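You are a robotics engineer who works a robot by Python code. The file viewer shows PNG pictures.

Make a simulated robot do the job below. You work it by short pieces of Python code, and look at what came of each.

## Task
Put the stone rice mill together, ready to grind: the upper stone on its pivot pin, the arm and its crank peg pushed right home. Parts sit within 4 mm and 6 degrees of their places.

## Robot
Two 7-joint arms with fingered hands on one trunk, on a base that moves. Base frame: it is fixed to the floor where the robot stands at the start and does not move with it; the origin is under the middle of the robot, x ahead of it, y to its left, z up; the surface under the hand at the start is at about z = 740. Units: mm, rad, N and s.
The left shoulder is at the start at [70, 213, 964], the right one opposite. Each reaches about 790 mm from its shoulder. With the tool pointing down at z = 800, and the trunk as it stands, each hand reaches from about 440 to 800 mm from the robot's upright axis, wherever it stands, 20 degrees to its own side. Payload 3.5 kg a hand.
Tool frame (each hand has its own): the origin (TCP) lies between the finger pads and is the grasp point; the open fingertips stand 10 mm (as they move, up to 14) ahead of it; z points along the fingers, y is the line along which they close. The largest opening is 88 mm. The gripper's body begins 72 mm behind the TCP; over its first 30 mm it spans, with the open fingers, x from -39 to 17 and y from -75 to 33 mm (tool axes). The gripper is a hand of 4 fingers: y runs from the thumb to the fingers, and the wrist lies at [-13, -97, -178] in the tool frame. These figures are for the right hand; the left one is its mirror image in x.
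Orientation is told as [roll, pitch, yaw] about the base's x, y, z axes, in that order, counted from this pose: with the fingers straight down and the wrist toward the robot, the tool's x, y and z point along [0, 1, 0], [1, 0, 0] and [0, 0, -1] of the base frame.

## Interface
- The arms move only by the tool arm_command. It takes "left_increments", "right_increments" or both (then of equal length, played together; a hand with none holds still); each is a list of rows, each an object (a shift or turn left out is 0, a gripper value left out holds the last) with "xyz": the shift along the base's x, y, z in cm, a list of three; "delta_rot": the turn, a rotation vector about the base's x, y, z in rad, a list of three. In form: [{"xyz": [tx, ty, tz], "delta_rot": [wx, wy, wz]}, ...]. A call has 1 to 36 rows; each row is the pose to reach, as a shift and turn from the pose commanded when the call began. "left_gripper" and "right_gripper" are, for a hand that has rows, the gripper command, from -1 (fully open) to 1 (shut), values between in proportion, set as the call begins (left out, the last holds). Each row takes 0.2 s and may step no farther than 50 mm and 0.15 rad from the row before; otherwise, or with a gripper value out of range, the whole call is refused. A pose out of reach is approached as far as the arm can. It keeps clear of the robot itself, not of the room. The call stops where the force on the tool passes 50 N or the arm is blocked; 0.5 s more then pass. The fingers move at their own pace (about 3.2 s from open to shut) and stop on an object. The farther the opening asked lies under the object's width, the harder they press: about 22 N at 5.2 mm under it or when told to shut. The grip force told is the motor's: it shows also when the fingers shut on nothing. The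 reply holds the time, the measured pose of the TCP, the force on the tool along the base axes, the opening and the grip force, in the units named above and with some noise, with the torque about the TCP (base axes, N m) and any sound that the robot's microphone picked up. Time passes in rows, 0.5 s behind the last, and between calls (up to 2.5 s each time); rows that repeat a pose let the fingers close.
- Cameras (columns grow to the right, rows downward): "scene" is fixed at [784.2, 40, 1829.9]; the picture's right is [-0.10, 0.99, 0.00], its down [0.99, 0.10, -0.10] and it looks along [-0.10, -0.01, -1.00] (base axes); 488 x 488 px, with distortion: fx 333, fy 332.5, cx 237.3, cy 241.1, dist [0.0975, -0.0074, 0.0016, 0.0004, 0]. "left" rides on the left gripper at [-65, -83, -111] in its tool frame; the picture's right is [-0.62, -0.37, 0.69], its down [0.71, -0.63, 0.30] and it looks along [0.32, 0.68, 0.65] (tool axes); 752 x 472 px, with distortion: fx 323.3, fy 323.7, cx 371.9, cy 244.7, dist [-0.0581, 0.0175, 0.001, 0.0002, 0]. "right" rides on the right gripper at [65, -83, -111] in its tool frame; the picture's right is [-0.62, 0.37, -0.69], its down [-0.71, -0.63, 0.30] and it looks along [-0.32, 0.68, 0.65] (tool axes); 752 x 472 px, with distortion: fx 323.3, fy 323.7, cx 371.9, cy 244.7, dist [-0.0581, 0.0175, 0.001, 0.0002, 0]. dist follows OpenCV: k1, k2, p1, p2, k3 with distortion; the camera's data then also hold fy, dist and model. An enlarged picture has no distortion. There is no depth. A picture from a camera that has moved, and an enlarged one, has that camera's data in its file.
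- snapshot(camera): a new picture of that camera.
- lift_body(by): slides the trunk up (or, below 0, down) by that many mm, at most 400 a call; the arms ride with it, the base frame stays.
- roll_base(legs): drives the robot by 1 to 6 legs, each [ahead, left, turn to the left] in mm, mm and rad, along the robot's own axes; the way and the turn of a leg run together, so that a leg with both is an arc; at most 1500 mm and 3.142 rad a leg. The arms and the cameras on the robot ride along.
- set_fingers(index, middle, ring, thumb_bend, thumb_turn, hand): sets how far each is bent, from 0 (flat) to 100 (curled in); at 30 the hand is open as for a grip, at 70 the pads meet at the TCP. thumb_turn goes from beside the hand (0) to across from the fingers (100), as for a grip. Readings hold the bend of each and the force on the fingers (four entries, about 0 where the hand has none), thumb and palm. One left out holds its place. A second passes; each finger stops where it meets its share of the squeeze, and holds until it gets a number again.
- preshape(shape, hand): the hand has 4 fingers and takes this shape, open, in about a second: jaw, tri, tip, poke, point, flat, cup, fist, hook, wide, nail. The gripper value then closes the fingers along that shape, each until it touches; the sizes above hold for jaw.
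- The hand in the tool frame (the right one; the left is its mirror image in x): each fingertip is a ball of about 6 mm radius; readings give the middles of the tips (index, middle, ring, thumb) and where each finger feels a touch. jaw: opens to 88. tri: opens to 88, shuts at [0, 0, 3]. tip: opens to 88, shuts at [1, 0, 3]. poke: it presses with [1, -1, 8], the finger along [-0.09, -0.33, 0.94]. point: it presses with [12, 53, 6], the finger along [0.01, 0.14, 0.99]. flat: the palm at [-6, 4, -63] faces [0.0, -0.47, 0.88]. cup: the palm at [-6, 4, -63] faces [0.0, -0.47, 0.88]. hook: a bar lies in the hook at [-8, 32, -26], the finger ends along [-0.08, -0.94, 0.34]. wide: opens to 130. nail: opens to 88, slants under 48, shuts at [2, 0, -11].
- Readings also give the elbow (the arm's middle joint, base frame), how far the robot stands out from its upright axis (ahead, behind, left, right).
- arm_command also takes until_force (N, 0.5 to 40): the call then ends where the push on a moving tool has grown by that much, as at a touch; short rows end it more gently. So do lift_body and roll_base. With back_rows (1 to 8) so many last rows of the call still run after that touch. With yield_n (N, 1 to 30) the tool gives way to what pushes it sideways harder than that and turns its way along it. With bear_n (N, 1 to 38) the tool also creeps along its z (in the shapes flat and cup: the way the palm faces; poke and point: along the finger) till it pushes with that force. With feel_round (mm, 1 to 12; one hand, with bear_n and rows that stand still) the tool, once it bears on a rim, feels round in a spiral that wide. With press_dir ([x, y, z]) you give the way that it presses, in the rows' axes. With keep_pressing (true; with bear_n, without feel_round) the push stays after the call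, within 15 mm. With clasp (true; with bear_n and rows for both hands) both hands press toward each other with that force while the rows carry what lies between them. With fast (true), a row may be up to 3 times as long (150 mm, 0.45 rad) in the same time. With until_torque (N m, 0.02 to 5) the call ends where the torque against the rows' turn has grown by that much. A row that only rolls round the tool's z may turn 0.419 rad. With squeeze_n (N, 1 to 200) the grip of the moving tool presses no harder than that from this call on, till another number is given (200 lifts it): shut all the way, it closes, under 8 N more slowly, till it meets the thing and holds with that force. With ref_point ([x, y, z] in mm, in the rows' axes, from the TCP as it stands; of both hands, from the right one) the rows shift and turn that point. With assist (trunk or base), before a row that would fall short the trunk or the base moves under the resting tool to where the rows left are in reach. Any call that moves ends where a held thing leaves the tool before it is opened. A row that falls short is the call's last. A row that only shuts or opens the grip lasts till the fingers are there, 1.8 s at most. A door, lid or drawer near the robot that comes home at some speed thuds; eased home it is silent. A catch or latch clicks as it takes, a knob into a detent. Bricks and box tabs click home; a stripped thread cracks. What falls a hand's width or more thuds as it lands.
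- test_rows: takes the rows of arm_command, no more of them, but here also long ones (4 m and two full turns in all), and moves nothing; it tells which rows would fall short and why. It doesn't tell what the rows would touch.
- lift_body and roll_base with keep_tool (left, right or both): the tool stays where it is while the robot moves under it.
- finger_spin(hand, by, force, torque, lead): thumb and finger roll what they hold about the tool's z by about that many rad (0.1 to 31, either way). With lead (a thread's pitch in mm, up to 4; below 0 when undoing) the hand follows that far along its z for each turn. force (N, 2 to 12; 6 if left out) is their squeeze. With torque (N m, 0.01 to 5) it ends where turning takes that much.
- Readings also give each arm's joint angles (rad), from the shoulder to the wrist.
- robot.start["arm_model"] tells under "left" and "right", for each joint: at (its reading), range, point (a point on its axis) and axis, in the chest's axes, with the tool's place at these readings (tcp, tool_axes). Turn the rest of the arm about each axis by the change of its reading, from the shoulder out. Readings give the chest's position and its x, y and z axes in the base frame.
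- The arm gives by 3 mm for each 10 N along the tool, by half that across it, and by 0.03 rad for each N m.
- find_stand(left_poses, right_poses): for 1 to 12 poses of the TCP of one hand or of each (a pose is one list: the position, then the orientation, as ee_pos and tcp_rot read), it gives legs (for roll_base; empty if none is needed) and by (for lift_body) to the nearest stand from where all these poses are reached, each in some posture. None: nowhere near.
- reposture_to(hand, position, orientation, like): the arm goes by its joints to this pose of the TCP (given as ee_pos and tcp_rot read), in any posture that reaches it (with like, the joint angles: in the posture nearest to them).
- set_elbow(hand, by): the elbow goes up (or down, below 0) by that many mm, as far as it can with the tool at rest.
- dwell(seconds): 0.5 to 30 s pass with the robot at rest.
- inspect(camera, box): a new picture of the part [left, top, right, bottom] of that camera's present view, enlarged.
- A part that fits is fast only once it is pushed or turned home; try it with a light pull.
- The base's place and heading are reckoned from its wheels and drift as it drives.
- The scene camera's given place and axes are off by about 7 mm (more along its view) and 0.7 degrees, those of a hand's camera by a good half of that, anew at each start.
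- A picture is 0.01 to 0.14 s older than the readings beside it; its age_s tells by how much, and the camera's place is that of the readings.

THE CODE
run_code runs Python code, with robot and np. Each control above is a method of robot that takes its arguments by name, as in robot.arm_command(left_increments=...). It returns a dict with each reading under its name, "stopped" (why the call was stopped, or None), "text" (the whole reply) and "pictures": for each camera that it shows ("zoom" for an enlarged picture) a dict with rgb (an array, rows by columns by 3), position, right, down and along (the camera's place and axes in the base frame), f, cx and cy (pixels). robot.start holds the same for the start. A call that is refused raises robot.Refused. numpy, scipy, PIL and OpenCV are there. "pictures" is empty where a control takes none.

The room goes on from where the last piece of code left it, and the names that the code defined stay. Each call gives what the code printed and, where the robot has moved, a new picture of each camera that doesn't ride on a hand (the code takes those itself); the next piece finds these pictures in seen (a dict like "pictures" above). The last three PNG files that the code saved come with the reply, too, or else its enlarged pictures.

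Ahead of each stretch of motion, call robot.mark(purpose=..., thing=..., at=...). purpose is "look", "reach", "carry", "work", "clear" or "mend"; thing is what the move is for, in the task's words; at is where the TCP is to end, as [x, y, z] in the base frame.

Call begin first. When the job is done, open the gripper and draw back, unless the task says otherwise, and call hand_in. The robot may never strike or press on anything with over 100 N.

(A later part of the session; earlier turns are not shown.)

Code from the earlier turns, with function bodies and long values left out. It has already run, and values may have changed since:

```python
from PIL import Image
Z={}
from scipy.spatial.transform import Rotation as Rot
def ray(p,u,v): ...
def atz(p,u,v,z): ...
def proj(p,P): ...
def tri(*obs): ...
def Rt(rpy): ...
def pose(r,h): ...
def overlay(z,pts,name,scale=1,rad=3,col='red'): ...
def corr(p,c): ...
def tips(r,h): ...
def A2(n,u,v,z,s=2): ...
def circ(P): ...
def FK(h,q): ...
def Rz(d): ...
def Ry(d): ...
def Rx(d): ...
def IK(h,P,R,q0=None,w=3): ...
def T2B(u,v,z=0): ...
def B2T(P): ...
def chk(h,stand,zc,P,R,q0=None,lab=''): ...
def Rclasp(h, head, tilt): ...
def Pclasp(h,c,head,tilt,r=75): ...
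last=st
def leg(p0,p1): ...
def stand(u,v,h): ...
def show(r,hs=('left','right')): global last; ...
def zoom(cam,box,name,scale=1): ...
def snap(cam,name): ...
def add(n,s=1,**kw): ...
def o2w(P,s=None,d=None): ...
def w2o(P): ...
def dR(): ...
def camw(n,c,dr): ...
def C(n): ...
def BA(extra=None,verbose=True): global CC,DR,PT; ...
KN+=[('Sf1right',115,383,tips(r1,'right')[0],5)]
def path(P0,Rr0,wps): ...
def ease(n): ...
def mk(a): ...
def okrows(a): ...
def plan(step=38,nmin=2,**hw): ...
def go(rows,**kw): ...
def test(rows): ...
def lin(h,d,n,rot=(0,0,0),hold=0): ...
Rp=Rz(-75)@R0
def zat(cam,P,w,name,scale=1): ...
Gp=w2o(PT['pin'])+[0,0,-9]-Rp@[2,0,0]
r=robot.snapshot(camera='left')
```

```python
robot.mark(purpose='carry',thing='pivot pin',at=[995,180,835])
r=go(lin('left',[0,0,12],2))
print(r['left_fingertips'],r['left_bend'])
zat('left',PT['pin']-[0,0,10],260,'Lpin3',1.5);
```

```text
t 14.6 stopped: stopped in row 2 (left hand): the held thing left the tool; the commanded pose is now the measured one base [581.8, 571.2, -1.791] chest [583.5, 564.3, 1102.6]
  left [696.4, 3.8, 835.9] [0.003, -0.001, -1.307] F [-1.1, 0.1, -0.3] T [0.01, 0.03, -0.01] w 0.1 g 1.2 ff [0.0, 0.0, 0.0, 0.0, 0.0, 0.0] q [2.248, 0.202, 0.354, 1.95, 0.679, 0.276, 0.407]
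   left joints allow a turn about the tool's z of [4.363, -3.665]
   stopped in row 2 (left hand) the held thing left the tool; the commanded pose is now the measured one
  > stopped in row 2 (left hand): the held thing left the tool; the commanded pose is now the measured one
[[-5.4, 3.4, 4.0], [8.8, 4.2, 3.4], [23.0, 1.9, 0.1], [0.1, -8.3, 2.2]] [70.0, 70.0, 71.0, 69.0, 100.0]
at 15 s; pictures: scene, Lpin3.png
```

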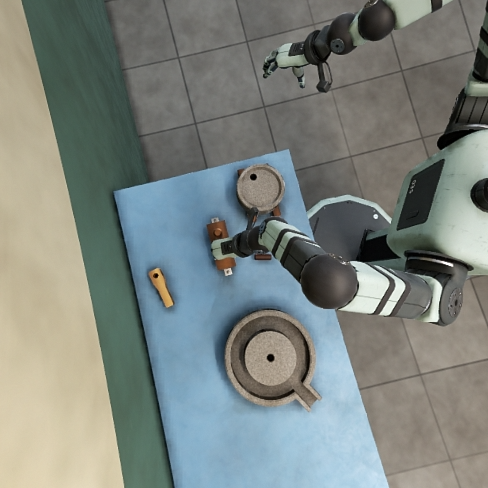

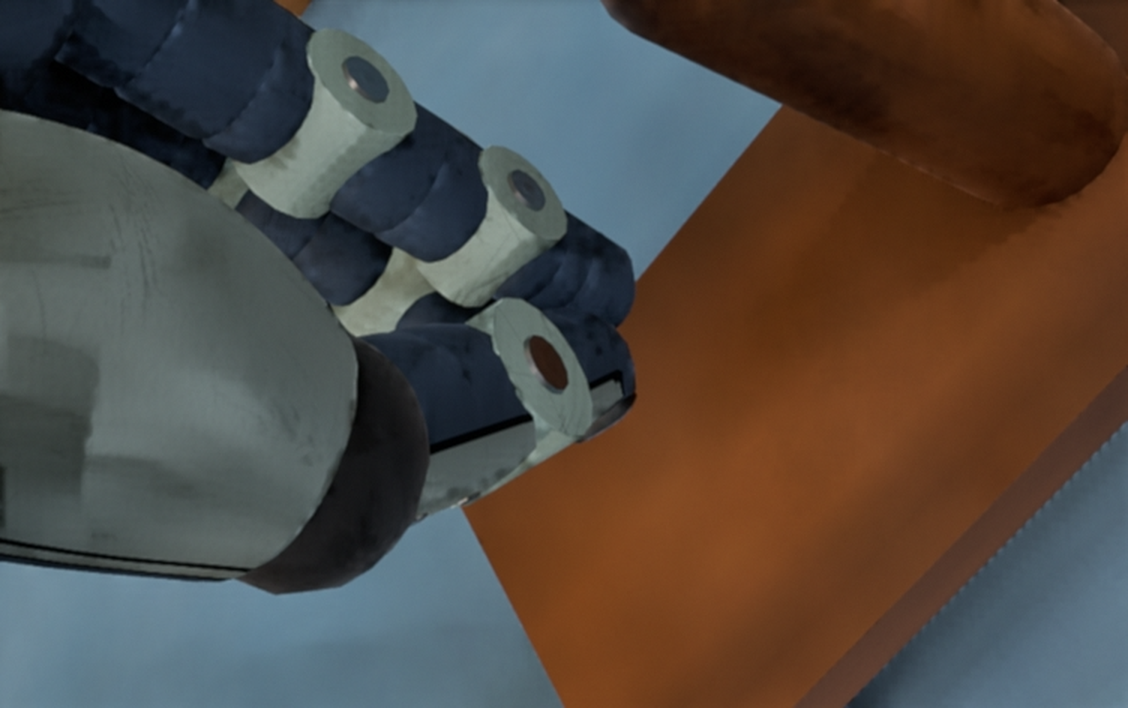

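```python
zoom('scene',[225,215,305,295],'Spin',2)
snap('left','L4')
zoom('scene',[225,215,305,295],'Spinb',1)
```

```text
at 15 s; pictures: Spin.png, L4.png, Spinb.png
```

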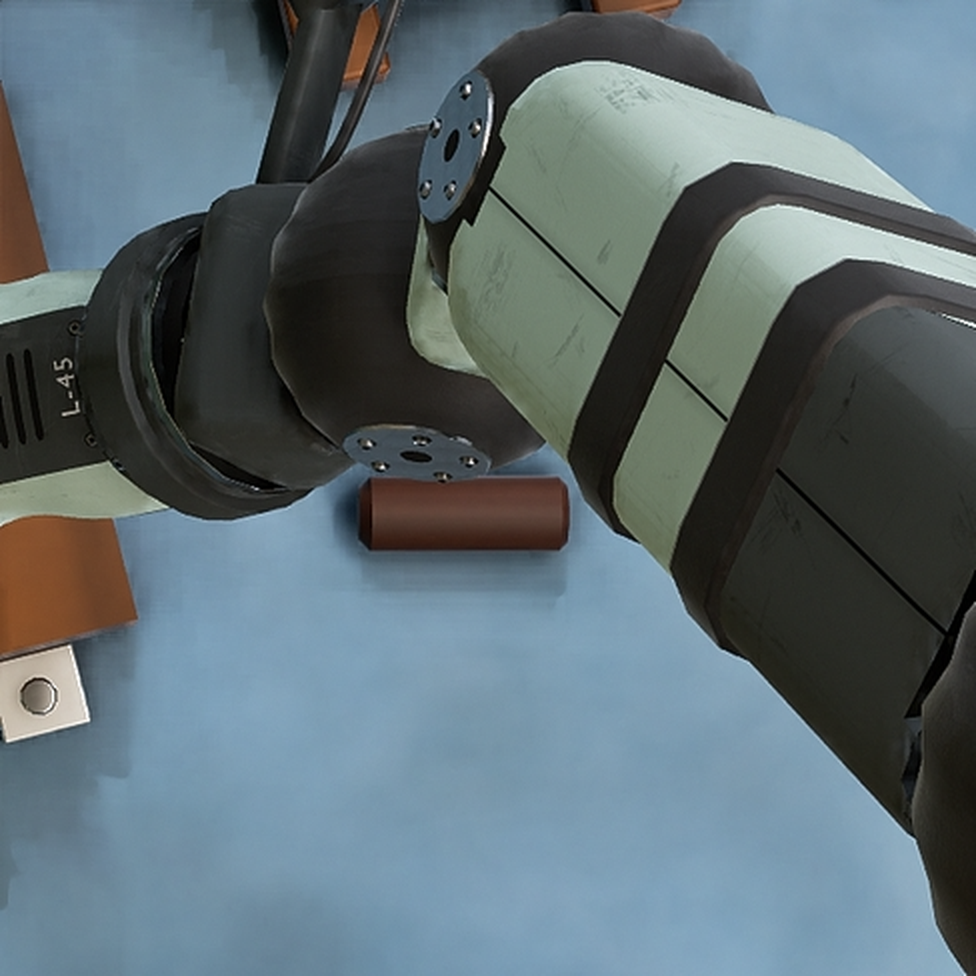

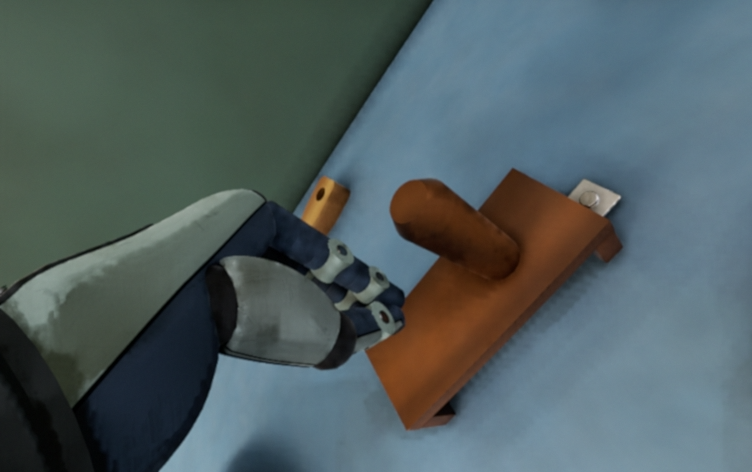

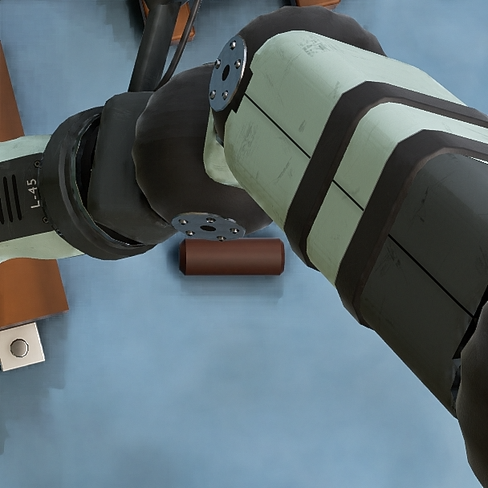

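```python
a=A2('Spin',359,514,750);b=A2('Spin',570,513,750);print(a,b,np.linalg.norm(a-b))
ax=(a-b)/np.linalg.norm(a-b);angp=np.degrees(np.arctan2(ax[1],ax[0]));print(angp)
tl=20
pax=np.array([np.cos(np.radians(tl)),0,np.sin(np.radians(tl))])  # pin axis (top->bottom) in tool
def frame(a1,a2,b1,b2): return np.c_[b1,b2,np.cross(b1,b2)]@np.c_[a1,a2,np.cross(a1,a2)].T
axo=dR().T@ax;yd=np.cross(axo,[0,0,1.]);print(yd)
Rg=frame(pax,[0,1,0],axo,yd);print(Rg)
gc=np.array([1,0,3.])
Gg=w2o(b+ax*15)-Rg@gc;print(Gg)
def testp(h,ps):
    P0,R0_=pose(last,h)
    a=np.array([np.r_[p-P0,Rot.from_matrix(R@R0_.T).as_rotvec()] for p,R in ps])
    t=robot.test_rows(**{h+'_increments':mk(a)});print(t['text'].split('\n')[0]);return t
def chk2(h,P,R,q0=None,lab=''):
    c=np.array(last['chest position']);H=np.array(last['chest axes']).T
    q,e=IK(h,H.T@(P-c),H.T@R,np.array(last[h+'_joint angles']) if q0 is None else q0)
    pts=FK(h,q)[2]@H.T+c
    print(lab,h,'err %.1f'%e,q.round(2),'elbow',pts[3].round(),'w',pts[4].round(),pts[5].round());return q
q=chk2('left',Gg,Rg)
Hh=w2o(PT['bhole'])
for yy in [-120,-100,-80,-60,-40,-20,0]:
    Ri=frame(pax,[0,1,0],[0,0,-1.],Rz(yy)@[1,0,0]);Pi=Hh+[0,0,41]-Ri@gc
    chk2('left',Pi,Ri,q,str(yy))
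    testp('left',[(Gg+[0,0,60],Rg),(Gg,Rg),(Gg+[0,0,100],Rg),(Pi+[0,0,40],Ri),(Pi-[0,0,15],Ri)])
```

```text
[707.513  99.461 750.   ] [701.727 155.106 750.   ] 55.94540230517516
-84.06405755719676
[-0.994 -0.109  0.   ]
[[ 0.102 -0.994  0.037]
 [-0.934 -0.109 -0.34 ]
 [ 0.342  0.    -0.94 ]]
[703.314 144.547 752.438]
 left err 0.0 [ 2.06  0.51 -0.17  2.23 -0.67  0.34 -2.1 ] elbow [ 869.  187. 1197.] w [845. 206. 975.] [794. 204. 924.]
-120 left err 0.6 [ 2.76  1.64 -0.37  1.   -0.16 -1.66 -0.79] elbow [1061.  376. 1064.] w [1172.  229.  938.] [1198.  172.  902.]
left hand would fall short: row 5 (row 5: joint 1 at its end (1 is at the shoulder); short by 5.0 mm and 0.0 rad; another posture of the arm reaches the last pose; with assist the robot looks for a place from which the rows are in reach)
-100 left err 0.0 [ 1.67  1.83  0.71  1.28 -0.33 -1.31 -0.58] elbow [1072.  444. 1075.] w [1166.  302.  931.] [1187.  239.  902.]
every row is in reach
-80 left err 5.2 [ 2.97  1.44 -1.43  1.36 -1.47 -0.53  0.01] elbow [1065.  383. 1112.] w [1164.  367.  913.] [1150.  297.  903.]
every row is in reach
-60 left err 3.8 [ 2.97  1.35 -1.57  1.72 -1.47 -0.16 -0.19] elbow [1063.  383. 1138.] w [1115.  410.  922.] [1100.  342.  903.]
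every row is in reach
-40 left err 16.4 [ 2.97  1.32 -1.57  2.02 -1.47  0.2  -0.36] elbow [1062.  382. 1147.] w [1055.  423.  927.] [1039.  356.  907.]
every row is in reach
-20 left err 0.1 [ 1.54  2.15  0.39  2.3  -1.04  0.37 -0.82] elbow [1057.  548. 1081.] w [966. 443. 906.] [967. 371. 902.]
every row is in reach
0 left err 0.2 [ 2.17  2.43  0.03  2.42 -1.3   0.63 -1.45] elbow [1002.  574.  954.] w [872. 409. 878.] [902. 348. 902.]
left hand would fall short: row 4, 5 (row 4: joint 4 at its end (1 is at the shoulder); short by 231.0 mm and 2.443 rad; the last pose is in reach with the trunk moved by 100.0 mm; with assist the robot looks for a place from which the rows are in reach)
at 15 s; pictures: scene
```

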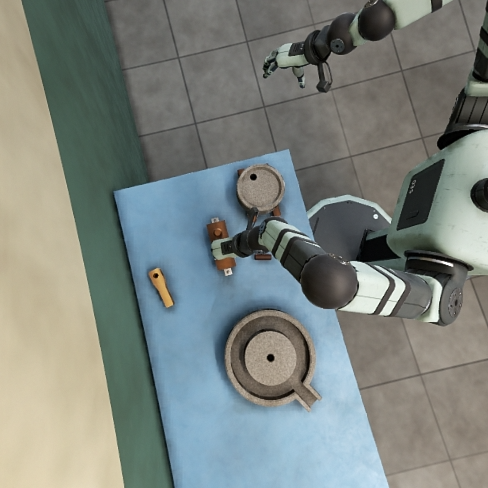

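```python
robot.mark(purpose='mend',thing='pivot pin',at=Gg.tolist())
r=robot.preshape(shape='tri',hand='left');show(r,['left']);print(r['left_fingertips'])
P0,Rn=pose(last,'left')
def slerp(Ra,Rb,t): return Rot.from_rotvec(t*Rot.from_matrix(Rb@Ra.T).as_rotvec()).as_matrix()@Ra
rows=plan(left=[((P0+Gg)/2*[1,1,0]+[12,0,840],slerp(Rn,Rg,.4)),(Gg+[0,0,32],Rg)],step=45);test(rows)
go(rows,left_gripper=0.0,squeeze_n=8)
print(last['left_fingertips'],Gg+[0,0,32])
pc=(a+b)/2
snap('left','L5')
zat('left',pc+[0,0,15],260,'Lpin5')
overlay(C('Lpin5'),np.vstack([a,b,o2w(tips(last,'left'))]),'Lpin5',1.5)
zat('scene',pc,50,'Spin5')
overlay(C('Spin5'),np.vstack([a,b,o2w(tips(last,'left'))]),'Spin5',1.5);r5=last
```

```text
t 15.9 stopped: None base [581.8, 571.2, -1.791] chest [583.4, 564.1, 1102.6]
  left [696.3, 3.6, 835.7] [0.003, 0.001, -1.307] F [0.8, 0.5, -0.3] T [0.01, -0.05, 0.01] w 82.3 g 0.1 ff [0.0, 0.1, 0.0, 0.0, 0.0, 0.0] q [2.248, 0.202, 0.354, 1.948, 0.679, 0.276, 0.407]
  > chest axes: [[-0.2154, -0.9765, -0.0031], [0.9765, -0.2154, 0.0003], [-0.001, -0.003, 1.0]]
[[-7.9, 45.3, 3.1], [8.0, 44.6, 5.4], [20.6, -6.7, -45.2], [0.6, -46.8, 1.7]]
18 every row is in reach
left fingertips at the last pose, as now bent (base frame): [[658.0, 145.0, 778.0], [660.0, 130.0, 782.0], [711.0, 140.0, 833.0], [751.0, 147.0, 782.0]]
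t 20.0 stopped: None base [581.8, 571.2, -1.791] chest [584.6, 564.4, 1102.5]
  left [704.2, 145.2, 784.3] [0.35, -0.004, -3.033] F [1.4, -0.6, 0.1] T [0.03, -0.02, 0.01] w 43.4 g 0.2 ff [0.0, 0.0, 0.0, 0.1, 0.1, 0.0] q [2.244, 0.789, -0.017, 2.325, -0.293, 0.286, -2.129]
   left joints allow a turn about the tool's z of [1.92, -0.873]
  > chest axes: [[-0.2154, -0.9765, -0.0026], [0.9765, -0.2154, -0.0003], [-0.0002, -0.0026, 1.0]]
[[-6.9, 27.2, 4.1], [7.3, 27.6, 2.4], [20.8, -5.3, -46.0], [0.1, -28.3, 2.5]] [703.314 144.547 784.438]
at 20 s; pictures: scene, L5.png, Lpin5.png, Spin5.png
```

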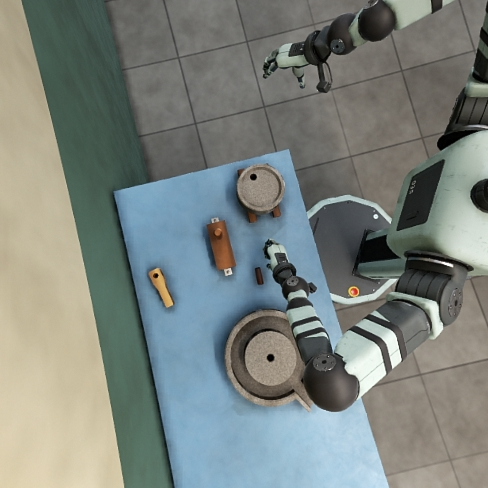

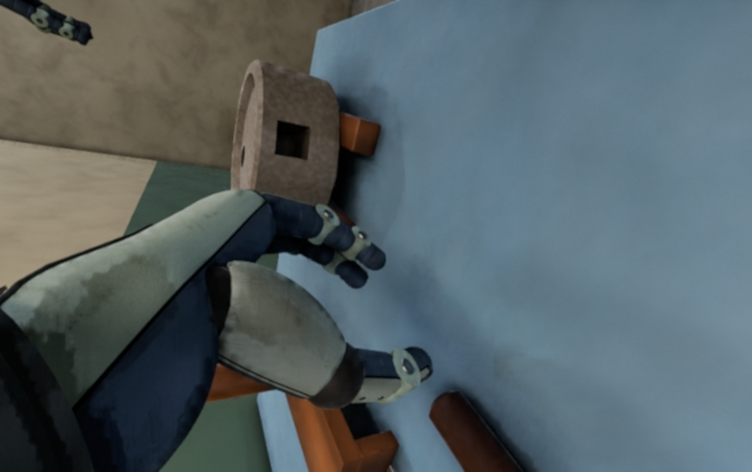

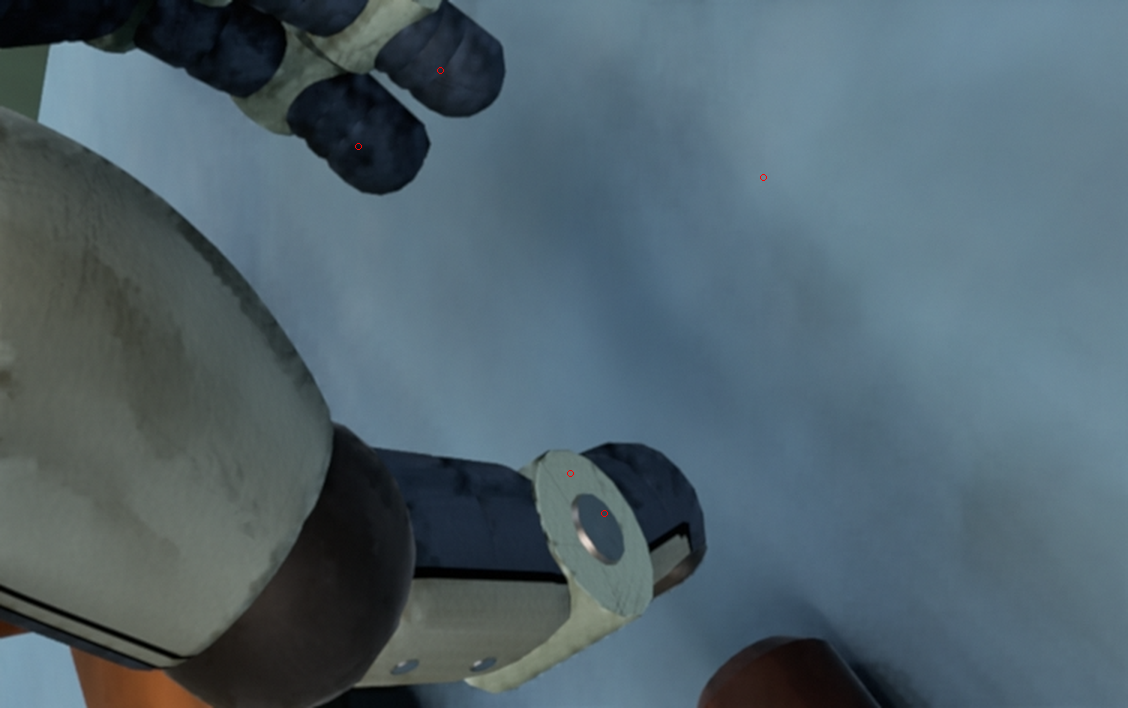

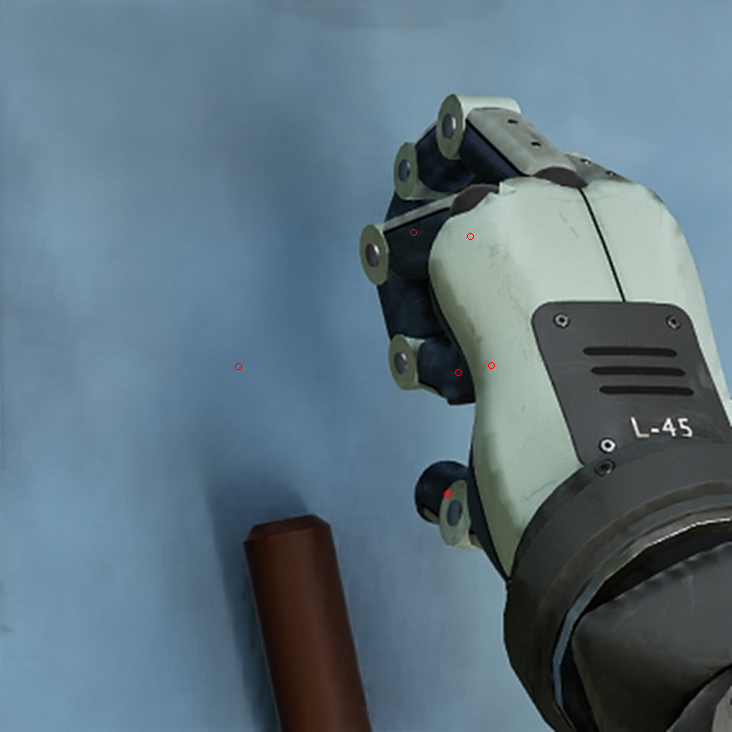

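```python
zoom('scene',[235,251,285,301],'Spin6')
r=robot.dwell(seconds=0.5);show(r,['left'])
zoom('scene',[235,251,285,301],'Spin7')
Image.fromarray(np.hstack([Z['Spin6']['rgb'],Z['Spin7']['rgb']])).save('both.png')
zoom('left',[170,45,420,202],'Lsock5',1.5)
zoom('left',[300,315,550,472],'Lpin7',1.5);
```

```text
t 20.5 stopped: None base [581.8, 571.2, -1.791] chest [584.6, 564.3, 1102.5]
  left [704.1, 144.7, 784.0] [0.35, -0.004, -3.033] F [-0.9, -0.5, 0.7] T [-0.02, 0.03, 0.01] w 43.4 g 0.0 ff [0.0, 0.0, 0.0, 0.0, 0.0, 0.0] q [2.243, 0.789, -0.017, 2.323, -0.293, 0.286, -2.129]
   left_mean force [-0.01, -0.16, -0.08]
   right_mean force [-0.03, -0.03, 0.2]
  > chest axes: [[-0.2154, -0.9765, -0.0026], [0.9765, -0.2154, -0.0003], [-0.0002, -0.0027, 1.0]]
at 20 s; pictures: scene, both.png, Lsock5.png, Lpin7.png
```

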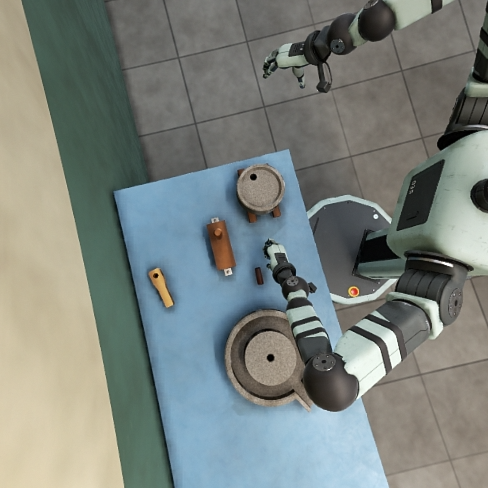

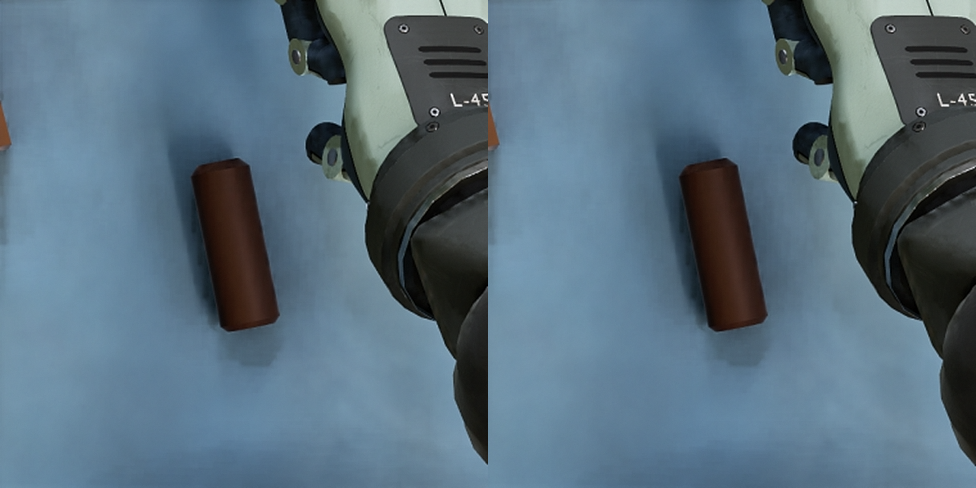

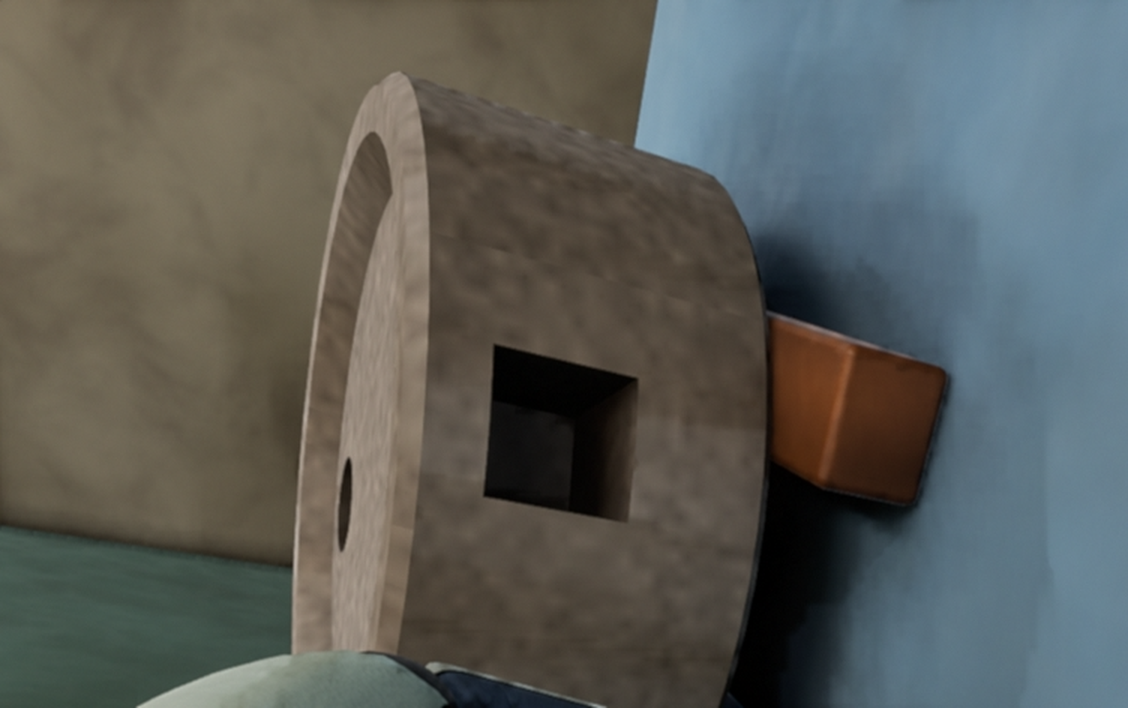

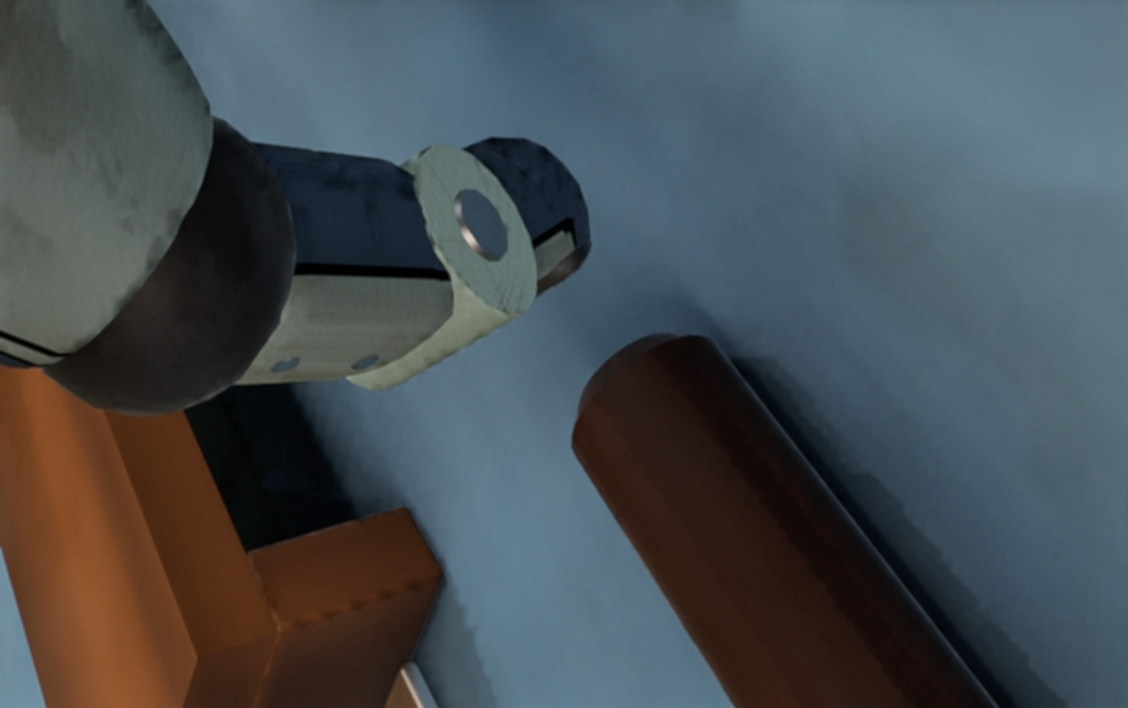

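```python
add('Ssock',1.5,sT0=(317,417),sT1=(452,329),sB0=(302,446),sB1=(437,359))
add('Lsock5',1.5,sT0=(484,496),sT1=(495,344),sB0=(627,521),sB1=(638,379),feed=(345,505))
add('L5',tcL=(318,30));add('L4',rNR=(513,168),rNL=(610,221),rFL=(406,429),screw=(589,198),peg=(408,203),ahole=(321,195))
KN+=[('Spin5',445/1.5,492/1.5,tips(r5,'left')[3],3)]
BA()
a=A2('Spin7',251,327,749.8,1);b=A2('Spin7',219,162,749.8,1);print(a,b,np.linalg.norm(a-b))
ax=(a-b)/np.linalg.norm(a-b);angp=np.degrees(np.arctan2(ax[1],ax[0]));print(angp)
def ring(c,axv,r,n=24):
    e1=np.cross(axv,[.3,.5,.8]);e1/=np.linalg.norm(e1);e2=np.cross(axv,e1);t=np.linspace(0,2*np.pi,n,endpoint=False)
    return c+r*(np.outer(np.cos(t),e1)+np.outer(np.sin(t),e2))
pc=(a+b)/2;a=pc+28*ax;b=pc-28*ax
overlay(C('Lpin7'),np.vstack([ring(b+3*ax,ax,9.9),ring(b,ax,7),ring(pc,ax,9.9),ring(a-3*ax,ax,9.9)]),'o',1.5,2)
sd=Rz(39.3)@[1,0,0]
for d in [20,25,30,35,40,45]: print(d,proj(C('Lsock5'),PT['sB1']-sd*d)*1.5)
```

```text
cost 27.174352384272165 194
[[ 3.319 -6.541  4.789  9.139  8.311  3.6  ]
 [ 2.29  -0.865  5.868  2.621  1.659  4.677]
 [ 0.981 -0.196 -0.247 -3.978 -1.549  4.161]]
{0: array([0., 0., 0., 0.]), 1: array([ 1.66 , -1.552,  0.146, -4.144])} [1.471 0.699 0.432 2.143]
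rNR [622.  -63.5 778. ] [0.7 0.6 1.1] [[0, 1], [0, 1], [0, 0], [0, -1], [2, 1], [-1, 0]]
rNL [601.3  -7.4 777.9] [0.7 0.5 1.1] [[-1, -1], [0, 0], [0, -1], [1, 0], [1, 1], [-1, -1]]
rFL [742.9  43.7 778. ] [0.9 0.6 1.1] [[0, -1], [0, 0], [0, 1], [1, 1], [0, -1], [-1, 1]]
rFR [763.2 -12.  777.9] [1.1 0.8 1.1] [[0, 0], [0, 0]]
screw [600.3 -39.5 744.1] [0.7 0.6 1.3] [[1, 0], [0, 0], [-1, 0], [0, 0], [-1, 0], [-1, 0]]
peg [653.6 -19.8 856.5] [0.7 0.5 0.9] [[1, 1], [0, 1], [0, 0], [-1, 0], [1, 2], [-2, -3]]
pin [699.6  -0.2 834.1] [0.8 0.6 1. ] [[-2, 0], [0, -1], [0, -1], [-1, -2], [1, 2]]
bhole [999.8 170.4 808.6] [2.  1.2 1.8] [[-1, 0], [0, 0]]
feed [464.4  70.  814.8] [0.5 0.6 0.9] [[0, 0], [0, 0], [0, 0], [0, 0]]
ahole [ 797.7 -204.5  762.2] [1.3 0.9 1.4] [[0, 0], [0, 0], [0, 0], [1, 1], [-1, -1]]
foot [602.1  -7.4 739.1] [0.7 0.6 1.4] [[1, 0], [0, -1], [0, 1]]
tabL [587.4 -31.9 740.4] [0.7 0.6 1.3] [[0, 0], [0, -1], [-1, 0], [0, 1]]
tabR [595.4 -53.8 740.6] [0.7 0.6 1.4] [[0, 0], [-1, 0], [0, 1], [0, -1]]
tcR [ 536.9 -380.2  738.2] [3.  7.  6.8] [[0, -1], [0, 1]]
tcL [333.8 181.1 736.9] [1.4 1.3 2.1] [[0, 0], [0, 0], [0, 0]]
sT0 [561.2 131.6 808.4] [0.7 0.6 0.8] [[0, 0], [0, 0]]
sT1 [545.9 150.5 808.2] [0.8 0.6 0.8] [[1, 0], [0, 1]]
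sB0 [560.8 131.7 784. ] [0.8 0.6 0.8] [[0, 0], [0, 0]]
sB1 [545.4 150.7 783.9] [0.8 0.6 0.9] [[-1, 1], [0, -2]]
[793.368 128.1   749.8  ] [740.7   112.672 749.8  ] 54.88176463187863
16.326532612647473
20 [[602.218 400.439]]
25 [[594.055 405.974]]
30 [[586.157 411.329]]
35 [[578.512 416.513]]
40 [[571.108 421.533]]
45 [[563.934 426.398]]
at 20 s; pictures: o.png
```

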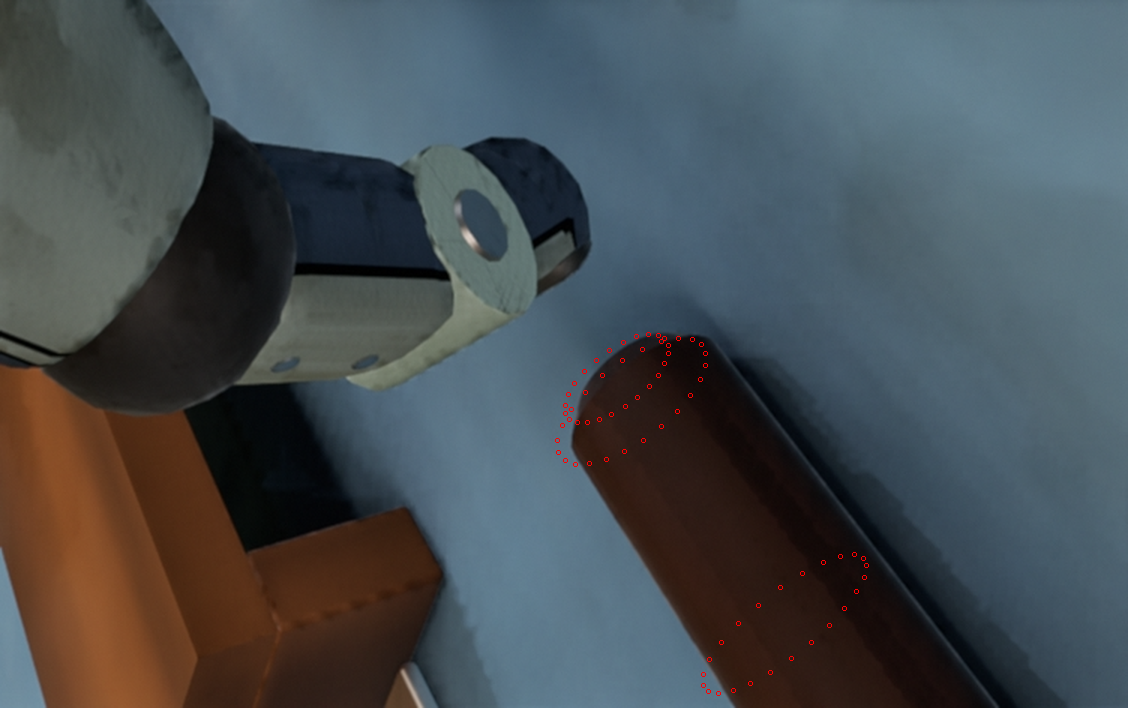

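```python
a[2]=b[2]=748.6
axo=dR().T@ax;yd=np.cross(axo,[0,0,1.])
Rg=frame(pax,[0,1,0],axo,yd);gc=np.array([0,0,3.])
Gg=w2o(b+ax*15)-Rg@gc;print(Gg)
robot.mark(purpose='mend',thing='pivot pin',at=Gg.tolist())
rows=plan(left=[(Gg+[0,0,24],Rg)],step=45);test(rows)
go(rows)
zat('left',b+[0,0,15],260,'Lpin8')
overlay(C('Lpin8'),np.vstack([ring(b+3*ax,ax,9.9),ring(b,ax,7),ring(a-3*ax,ax,9.9),o2w(tips(last,'left'))]),'Lpin8',1.5,2)
print(tips(last,'left'))
```

```text
[753.79  118.704 751.273]
18 every row is in reach
left fingertips at the last pose, as now bent (base frame): [[756.0, 90.0, 769.0], [769.0, 93.0, 775.0], [756.0, 124.0, 827.0], [747.0, 145.0, 773.0]]
t 24.3 stopped: None base [581.8, 571.2, -1.791] chest [583.1, 564.7, 1102.4]
  left [752.8, 118.3, 776.0] [0.35, 0.003, -1.285] F [-0.6, 0.4, 0.2] T [0.0, -0.01, -0.01] w 43.4 g 0.0 ff [0.0, 0.0, 0.1, 0.1, 0.0, 0.1] q [2.053, -0.03, 0.368, 2.196, 1.016, 0.351, 0.791]
   left joints allow a turn about the tool's z of [3.84, -3.316]
  > chest axes: [[-0.2154, -0.9765, -0.003], [0.9765, -0.2154, 0.0005], [-0.0011, -0.0029, 1.0]]
[[755.593  90.79  769.701]
 [767.95   93.984 776.166]
 [754.961 124.302 826.359]
 [745.732 145.727 773.771]]
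at 24 s; pictures: scene, Lpin8.png
```

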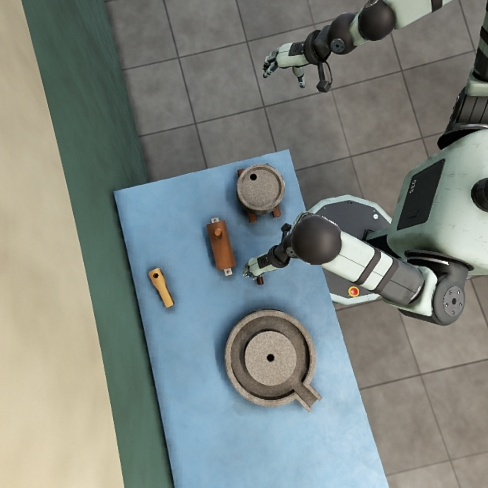

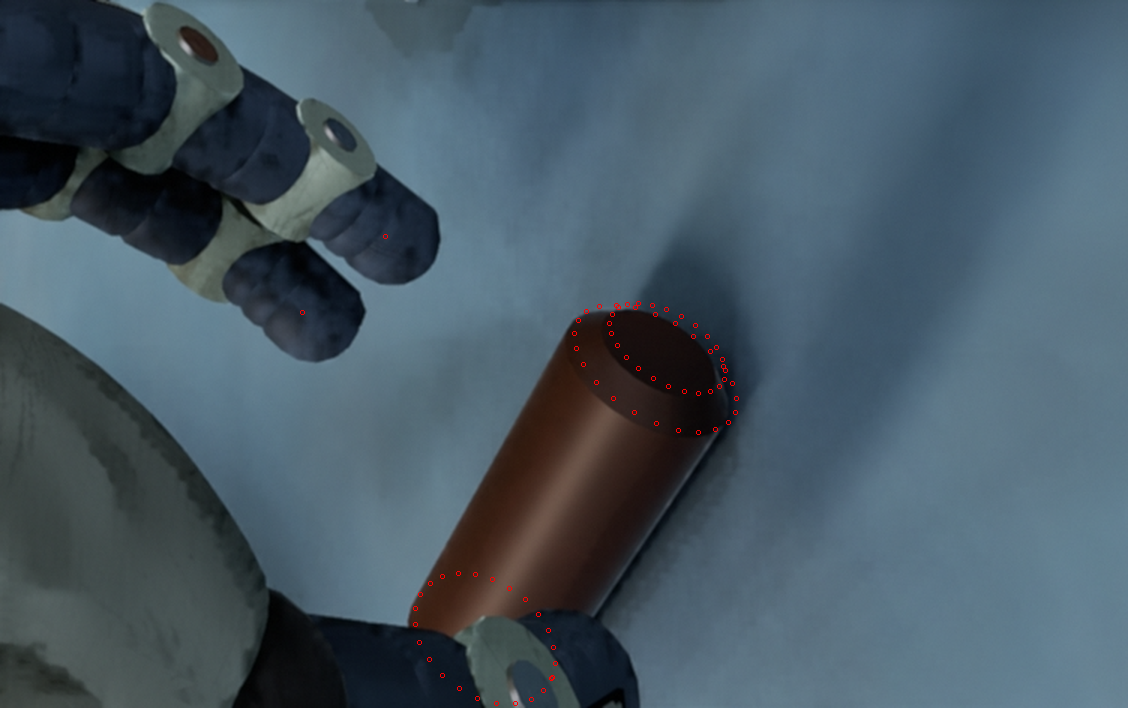

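```python
go(lin('left',[1.5,0.5,-25.5],6),until_force=2)
print(tips(last,'left'))
dz=0.7 if last['stopped'] else 0
r=go(lin('left',[0,0,dz],1,hold=7),left_gripper=1.0,squeeze_n=9)
print(r['left_fingertips'],r['left_bend'],tips(last,'left'))
zat('left',b+[0,0,5],260,'Lpin9')
overlay(C('Lpin9'),np.vstack([ring(b+3*ax,ax,9.9),ring(b,ax,7),ring(a-3*ax,ax,9.9),o2w(tips(last,'left'))]),'Lpin9',1.5,2);
```

```text
t 26.2 stopped: stopped in row 6 (left hand): the force on the tool changed by as much as was asked; the commanded pose now lies on the row's line, as far along as the tool got base [581.8, 571.2, -1.791] chest [582.8, 564.9, 1102.4]
  left [755.3, 117.3, 753.1] [0.349, 0.003, -1.29] F [-0.4, 0.1, 0.6] T [-0.03, 0.01, -0.05] w 43.9 g 0.1 ff [1.5, 0.0, 0.0, 0.0, 0.0, 0.0] q [1.974, -0.045, 0.342, 2.145, 1.009, 0.387, 0.803]
   left_touch [[-10.8, 29.3, 9.6], None, None, None]
   left joints allow a turn about the tool's z of [4.014, -3.316]
   stopped in row 6 (left hand) the force on the tool changed by as much as was asked; the commanded pose now lies on the row's line, as far along as the tool got
  > stopped in row 6 (left hand): the force on the tool changed by as much as was asked; the commanded pose now lies on the row's line, as far along as the tool got
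[[757.666  88.754 747.453]
 [770.329  92.909 753.258]
 [757.54  123.305 803.455]
 [748.367 144.761 750.87 ]]
t 29.3 stopped: None base [581.8, 571.2, -1.791] chest [583.0, 564.7, 1102.4]
  left [755.2, 117.1, 753.5] [0.349, 0.001, -1.289] F [-0.4, -0.2, 0.2] T [0.0, 0.02, 0.03] w 15.1 g 8.6 ff [4.3, 3.4, 0.0, 0.1, 8.1, 0.0] q [1.976, -0.045, 0.344, 2.147, 1.009, 0.386, 0.801]
   left_mean force [-0.06, 0.11, -0.12]
   left_touch [[-7.1, 8.2, 2.6], [7.4, 8.1, 3.5], None, [0.1, -12.1, 2.4]]
   right_mean force [0.02, -0.17, -0.04]
   left joints allow a turn about the tool's z of [4.014, -3.316]
  > chest axes: [[-0.2154, -0.9765, -0.003], [0.9765, -0.2154, 0.0006], [-0.0012, -0.0028, 1.0]]
[[-7.2, 12.5, 3.4], [8.2, 12.2, 3.3], [21.6, -4.3, -54.7], [-0.7, -15.9, 1.8]] [64.0, 65.0, 100.0, 61.0, 100.0] [[753.292 103.54  747.83 ]
 [767.078 107.838 753.191]
 [755.551 121.617 812.293]
 [750.737 132.363 751.585]]
at 29 s; pictures: scene, Lpin9.png
```

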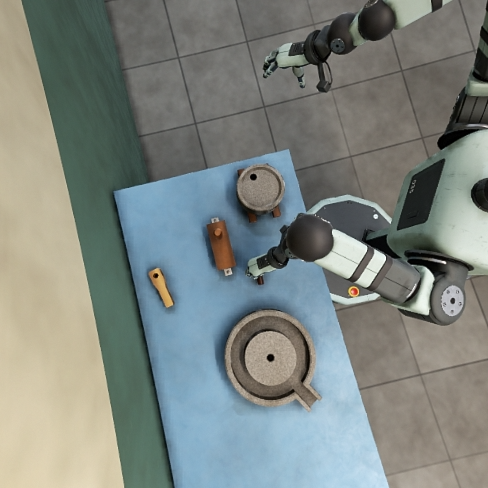

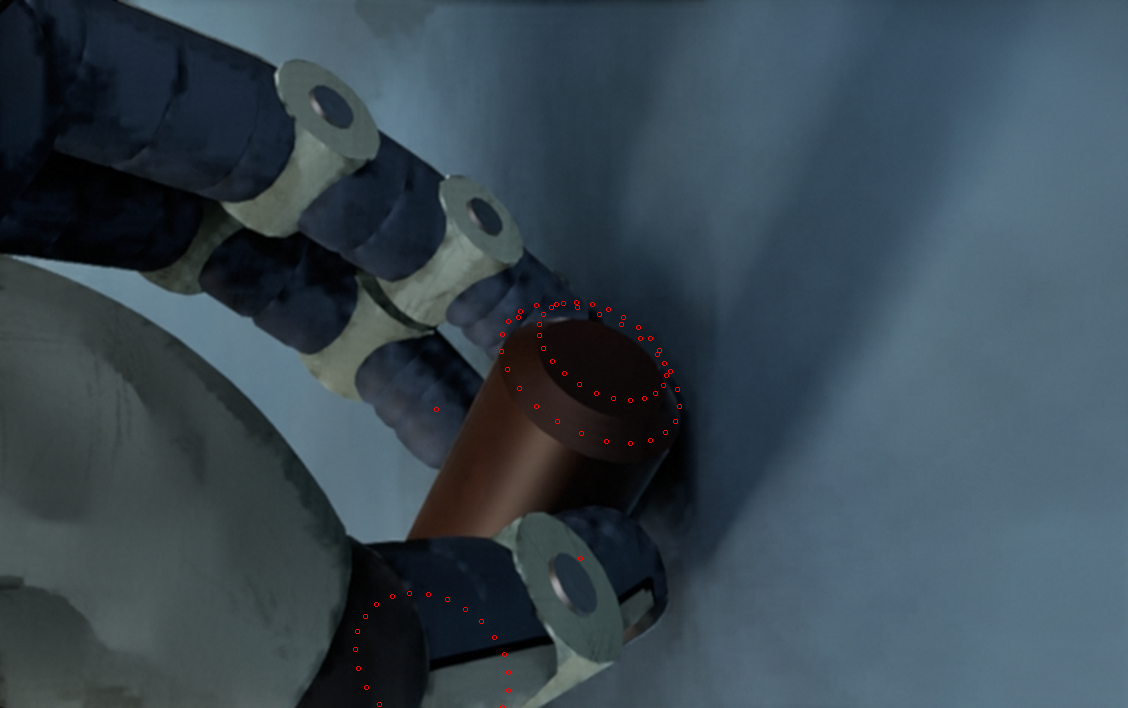

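```python
Hh=w2o(PT['bhole']);Hh[2]=809.5
gc=np.array([0,-2,3.3])
P0,Rn=pose(last,'left')
best=None
for yy in [-95,-85,-105,-75]:
    Ri=frame(pax,[0,1,0],[0,0,-1.],Rz(yy)@[1,0,0]);Pi=Hh+[0,0,41]-Ri@gc
    rows=plan(left=[(P0+[4,0,55],slerp(Rn,Ri,.05)),(P0*[.65,.65,0]+Pi*[.35,.35,0]+[0,0,880],slerp(Rn,Ri,.5)),(Pi+[0,0,14],Ri)],step=42)
    t=robot.test_rows(**rows)['text'];print(yy,len(rows['left_increments']),t)
    if t.startswith('every row'): best=rows;break
robot.mark(purpose='carry',thing='pivot pin',at=(Pi-[0,0,18]).tolist())
go(best);print(Pi+[0,0,14],last['left_fingertips'])
r10=last
def pinmodel(top,d): return np.vstack([ring(top+3*d,d,9.9),ring(top,d,7),ring(top+53*d,d,9.9),ring(top+56*d,d,7)])
P,R=pose(last,'left');top=o2w(P+R@(gc-15*pax));d=dR()@R@pax
up=np.array([0,0,1.])
snap('left','L10')
zat('left',top+30*d,260,'Lpin10');overlay(C('Lpin10'),np.vstack([pinmodel(top,d),ring(PT['bhole'],up,12)]),'Lpin10',1.5,1.5)
zat('scene',top+30*d,36,'Spin10');overlay(C('Spin10'),np.vstack([pinmodel(top,d),ring(PT['bhole'],up,12)]),'Spin10',2,1.5);
```

```text
-95 18 left hand would fall short: row 17, 18 (row 17: joint 1, 5 at its end (1 is at the shoulder); short by 9.0 mm and 0.035 rad; another posture of the arm reaches the last pose; with assist the robot looks for a place from which the rows are in reach)
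left fingertips at the last pose, as now bent (base frame): [[996.0, 161.0, 871.0], [1002.0, 161.0, 857.0], [1062.0, 171.0, 864.0], [1002.0, 189.0, 865.0]]
-85 18 every row is in reach
left fingertips at the last pose, as now bent (base frame): [[999.0, 161.0, 871.0], [1004.0, 161.0, 857.0], [1062.0, 182.0, 864.0], [1000.0, 189.0, 865.0]]
t 35.3 stopped: None base [581.8, 571.2, -1.791] chest [584.9, 565.6, 1102.4]
  left [1003.1, 172.7, 865.4] [-1.222, 0.008, -1.484] F [-0.2, 0.0, -0.5] T [-0.05, -0.01, 0.0] w 15.3 g 9.1 ff [4.4, 3.4, 0.0, 0.0, 7.9, 0.1] q [2.33, 2.22, 1.049, 1.368, 1.248, -0.803, -1.45]
   left_touch [[-7.8, 7.8, 3.2], [7.1, 7.6, 4.1], None, [0.7, -12.7, 1.3]]
   left joints allow a turn about the tool's z of [1.222, -1.396]
  > chest axes: [[-0.2154, -0.9765, -0.0015], [0.9765, -0.2154, -0.0013], [0.0009, -0.0017, 1.0]]
[1003.093  171.973  865.629] [[-7.2, 12.5, 3.4], [8.2, 12.2, 3.3], [21.6, -4.3, -54.7], [-0.7, -15.9, 1.8]]
at 35 s; pictures: scene, L10.png, Lpin10.png, Spin10.png
```

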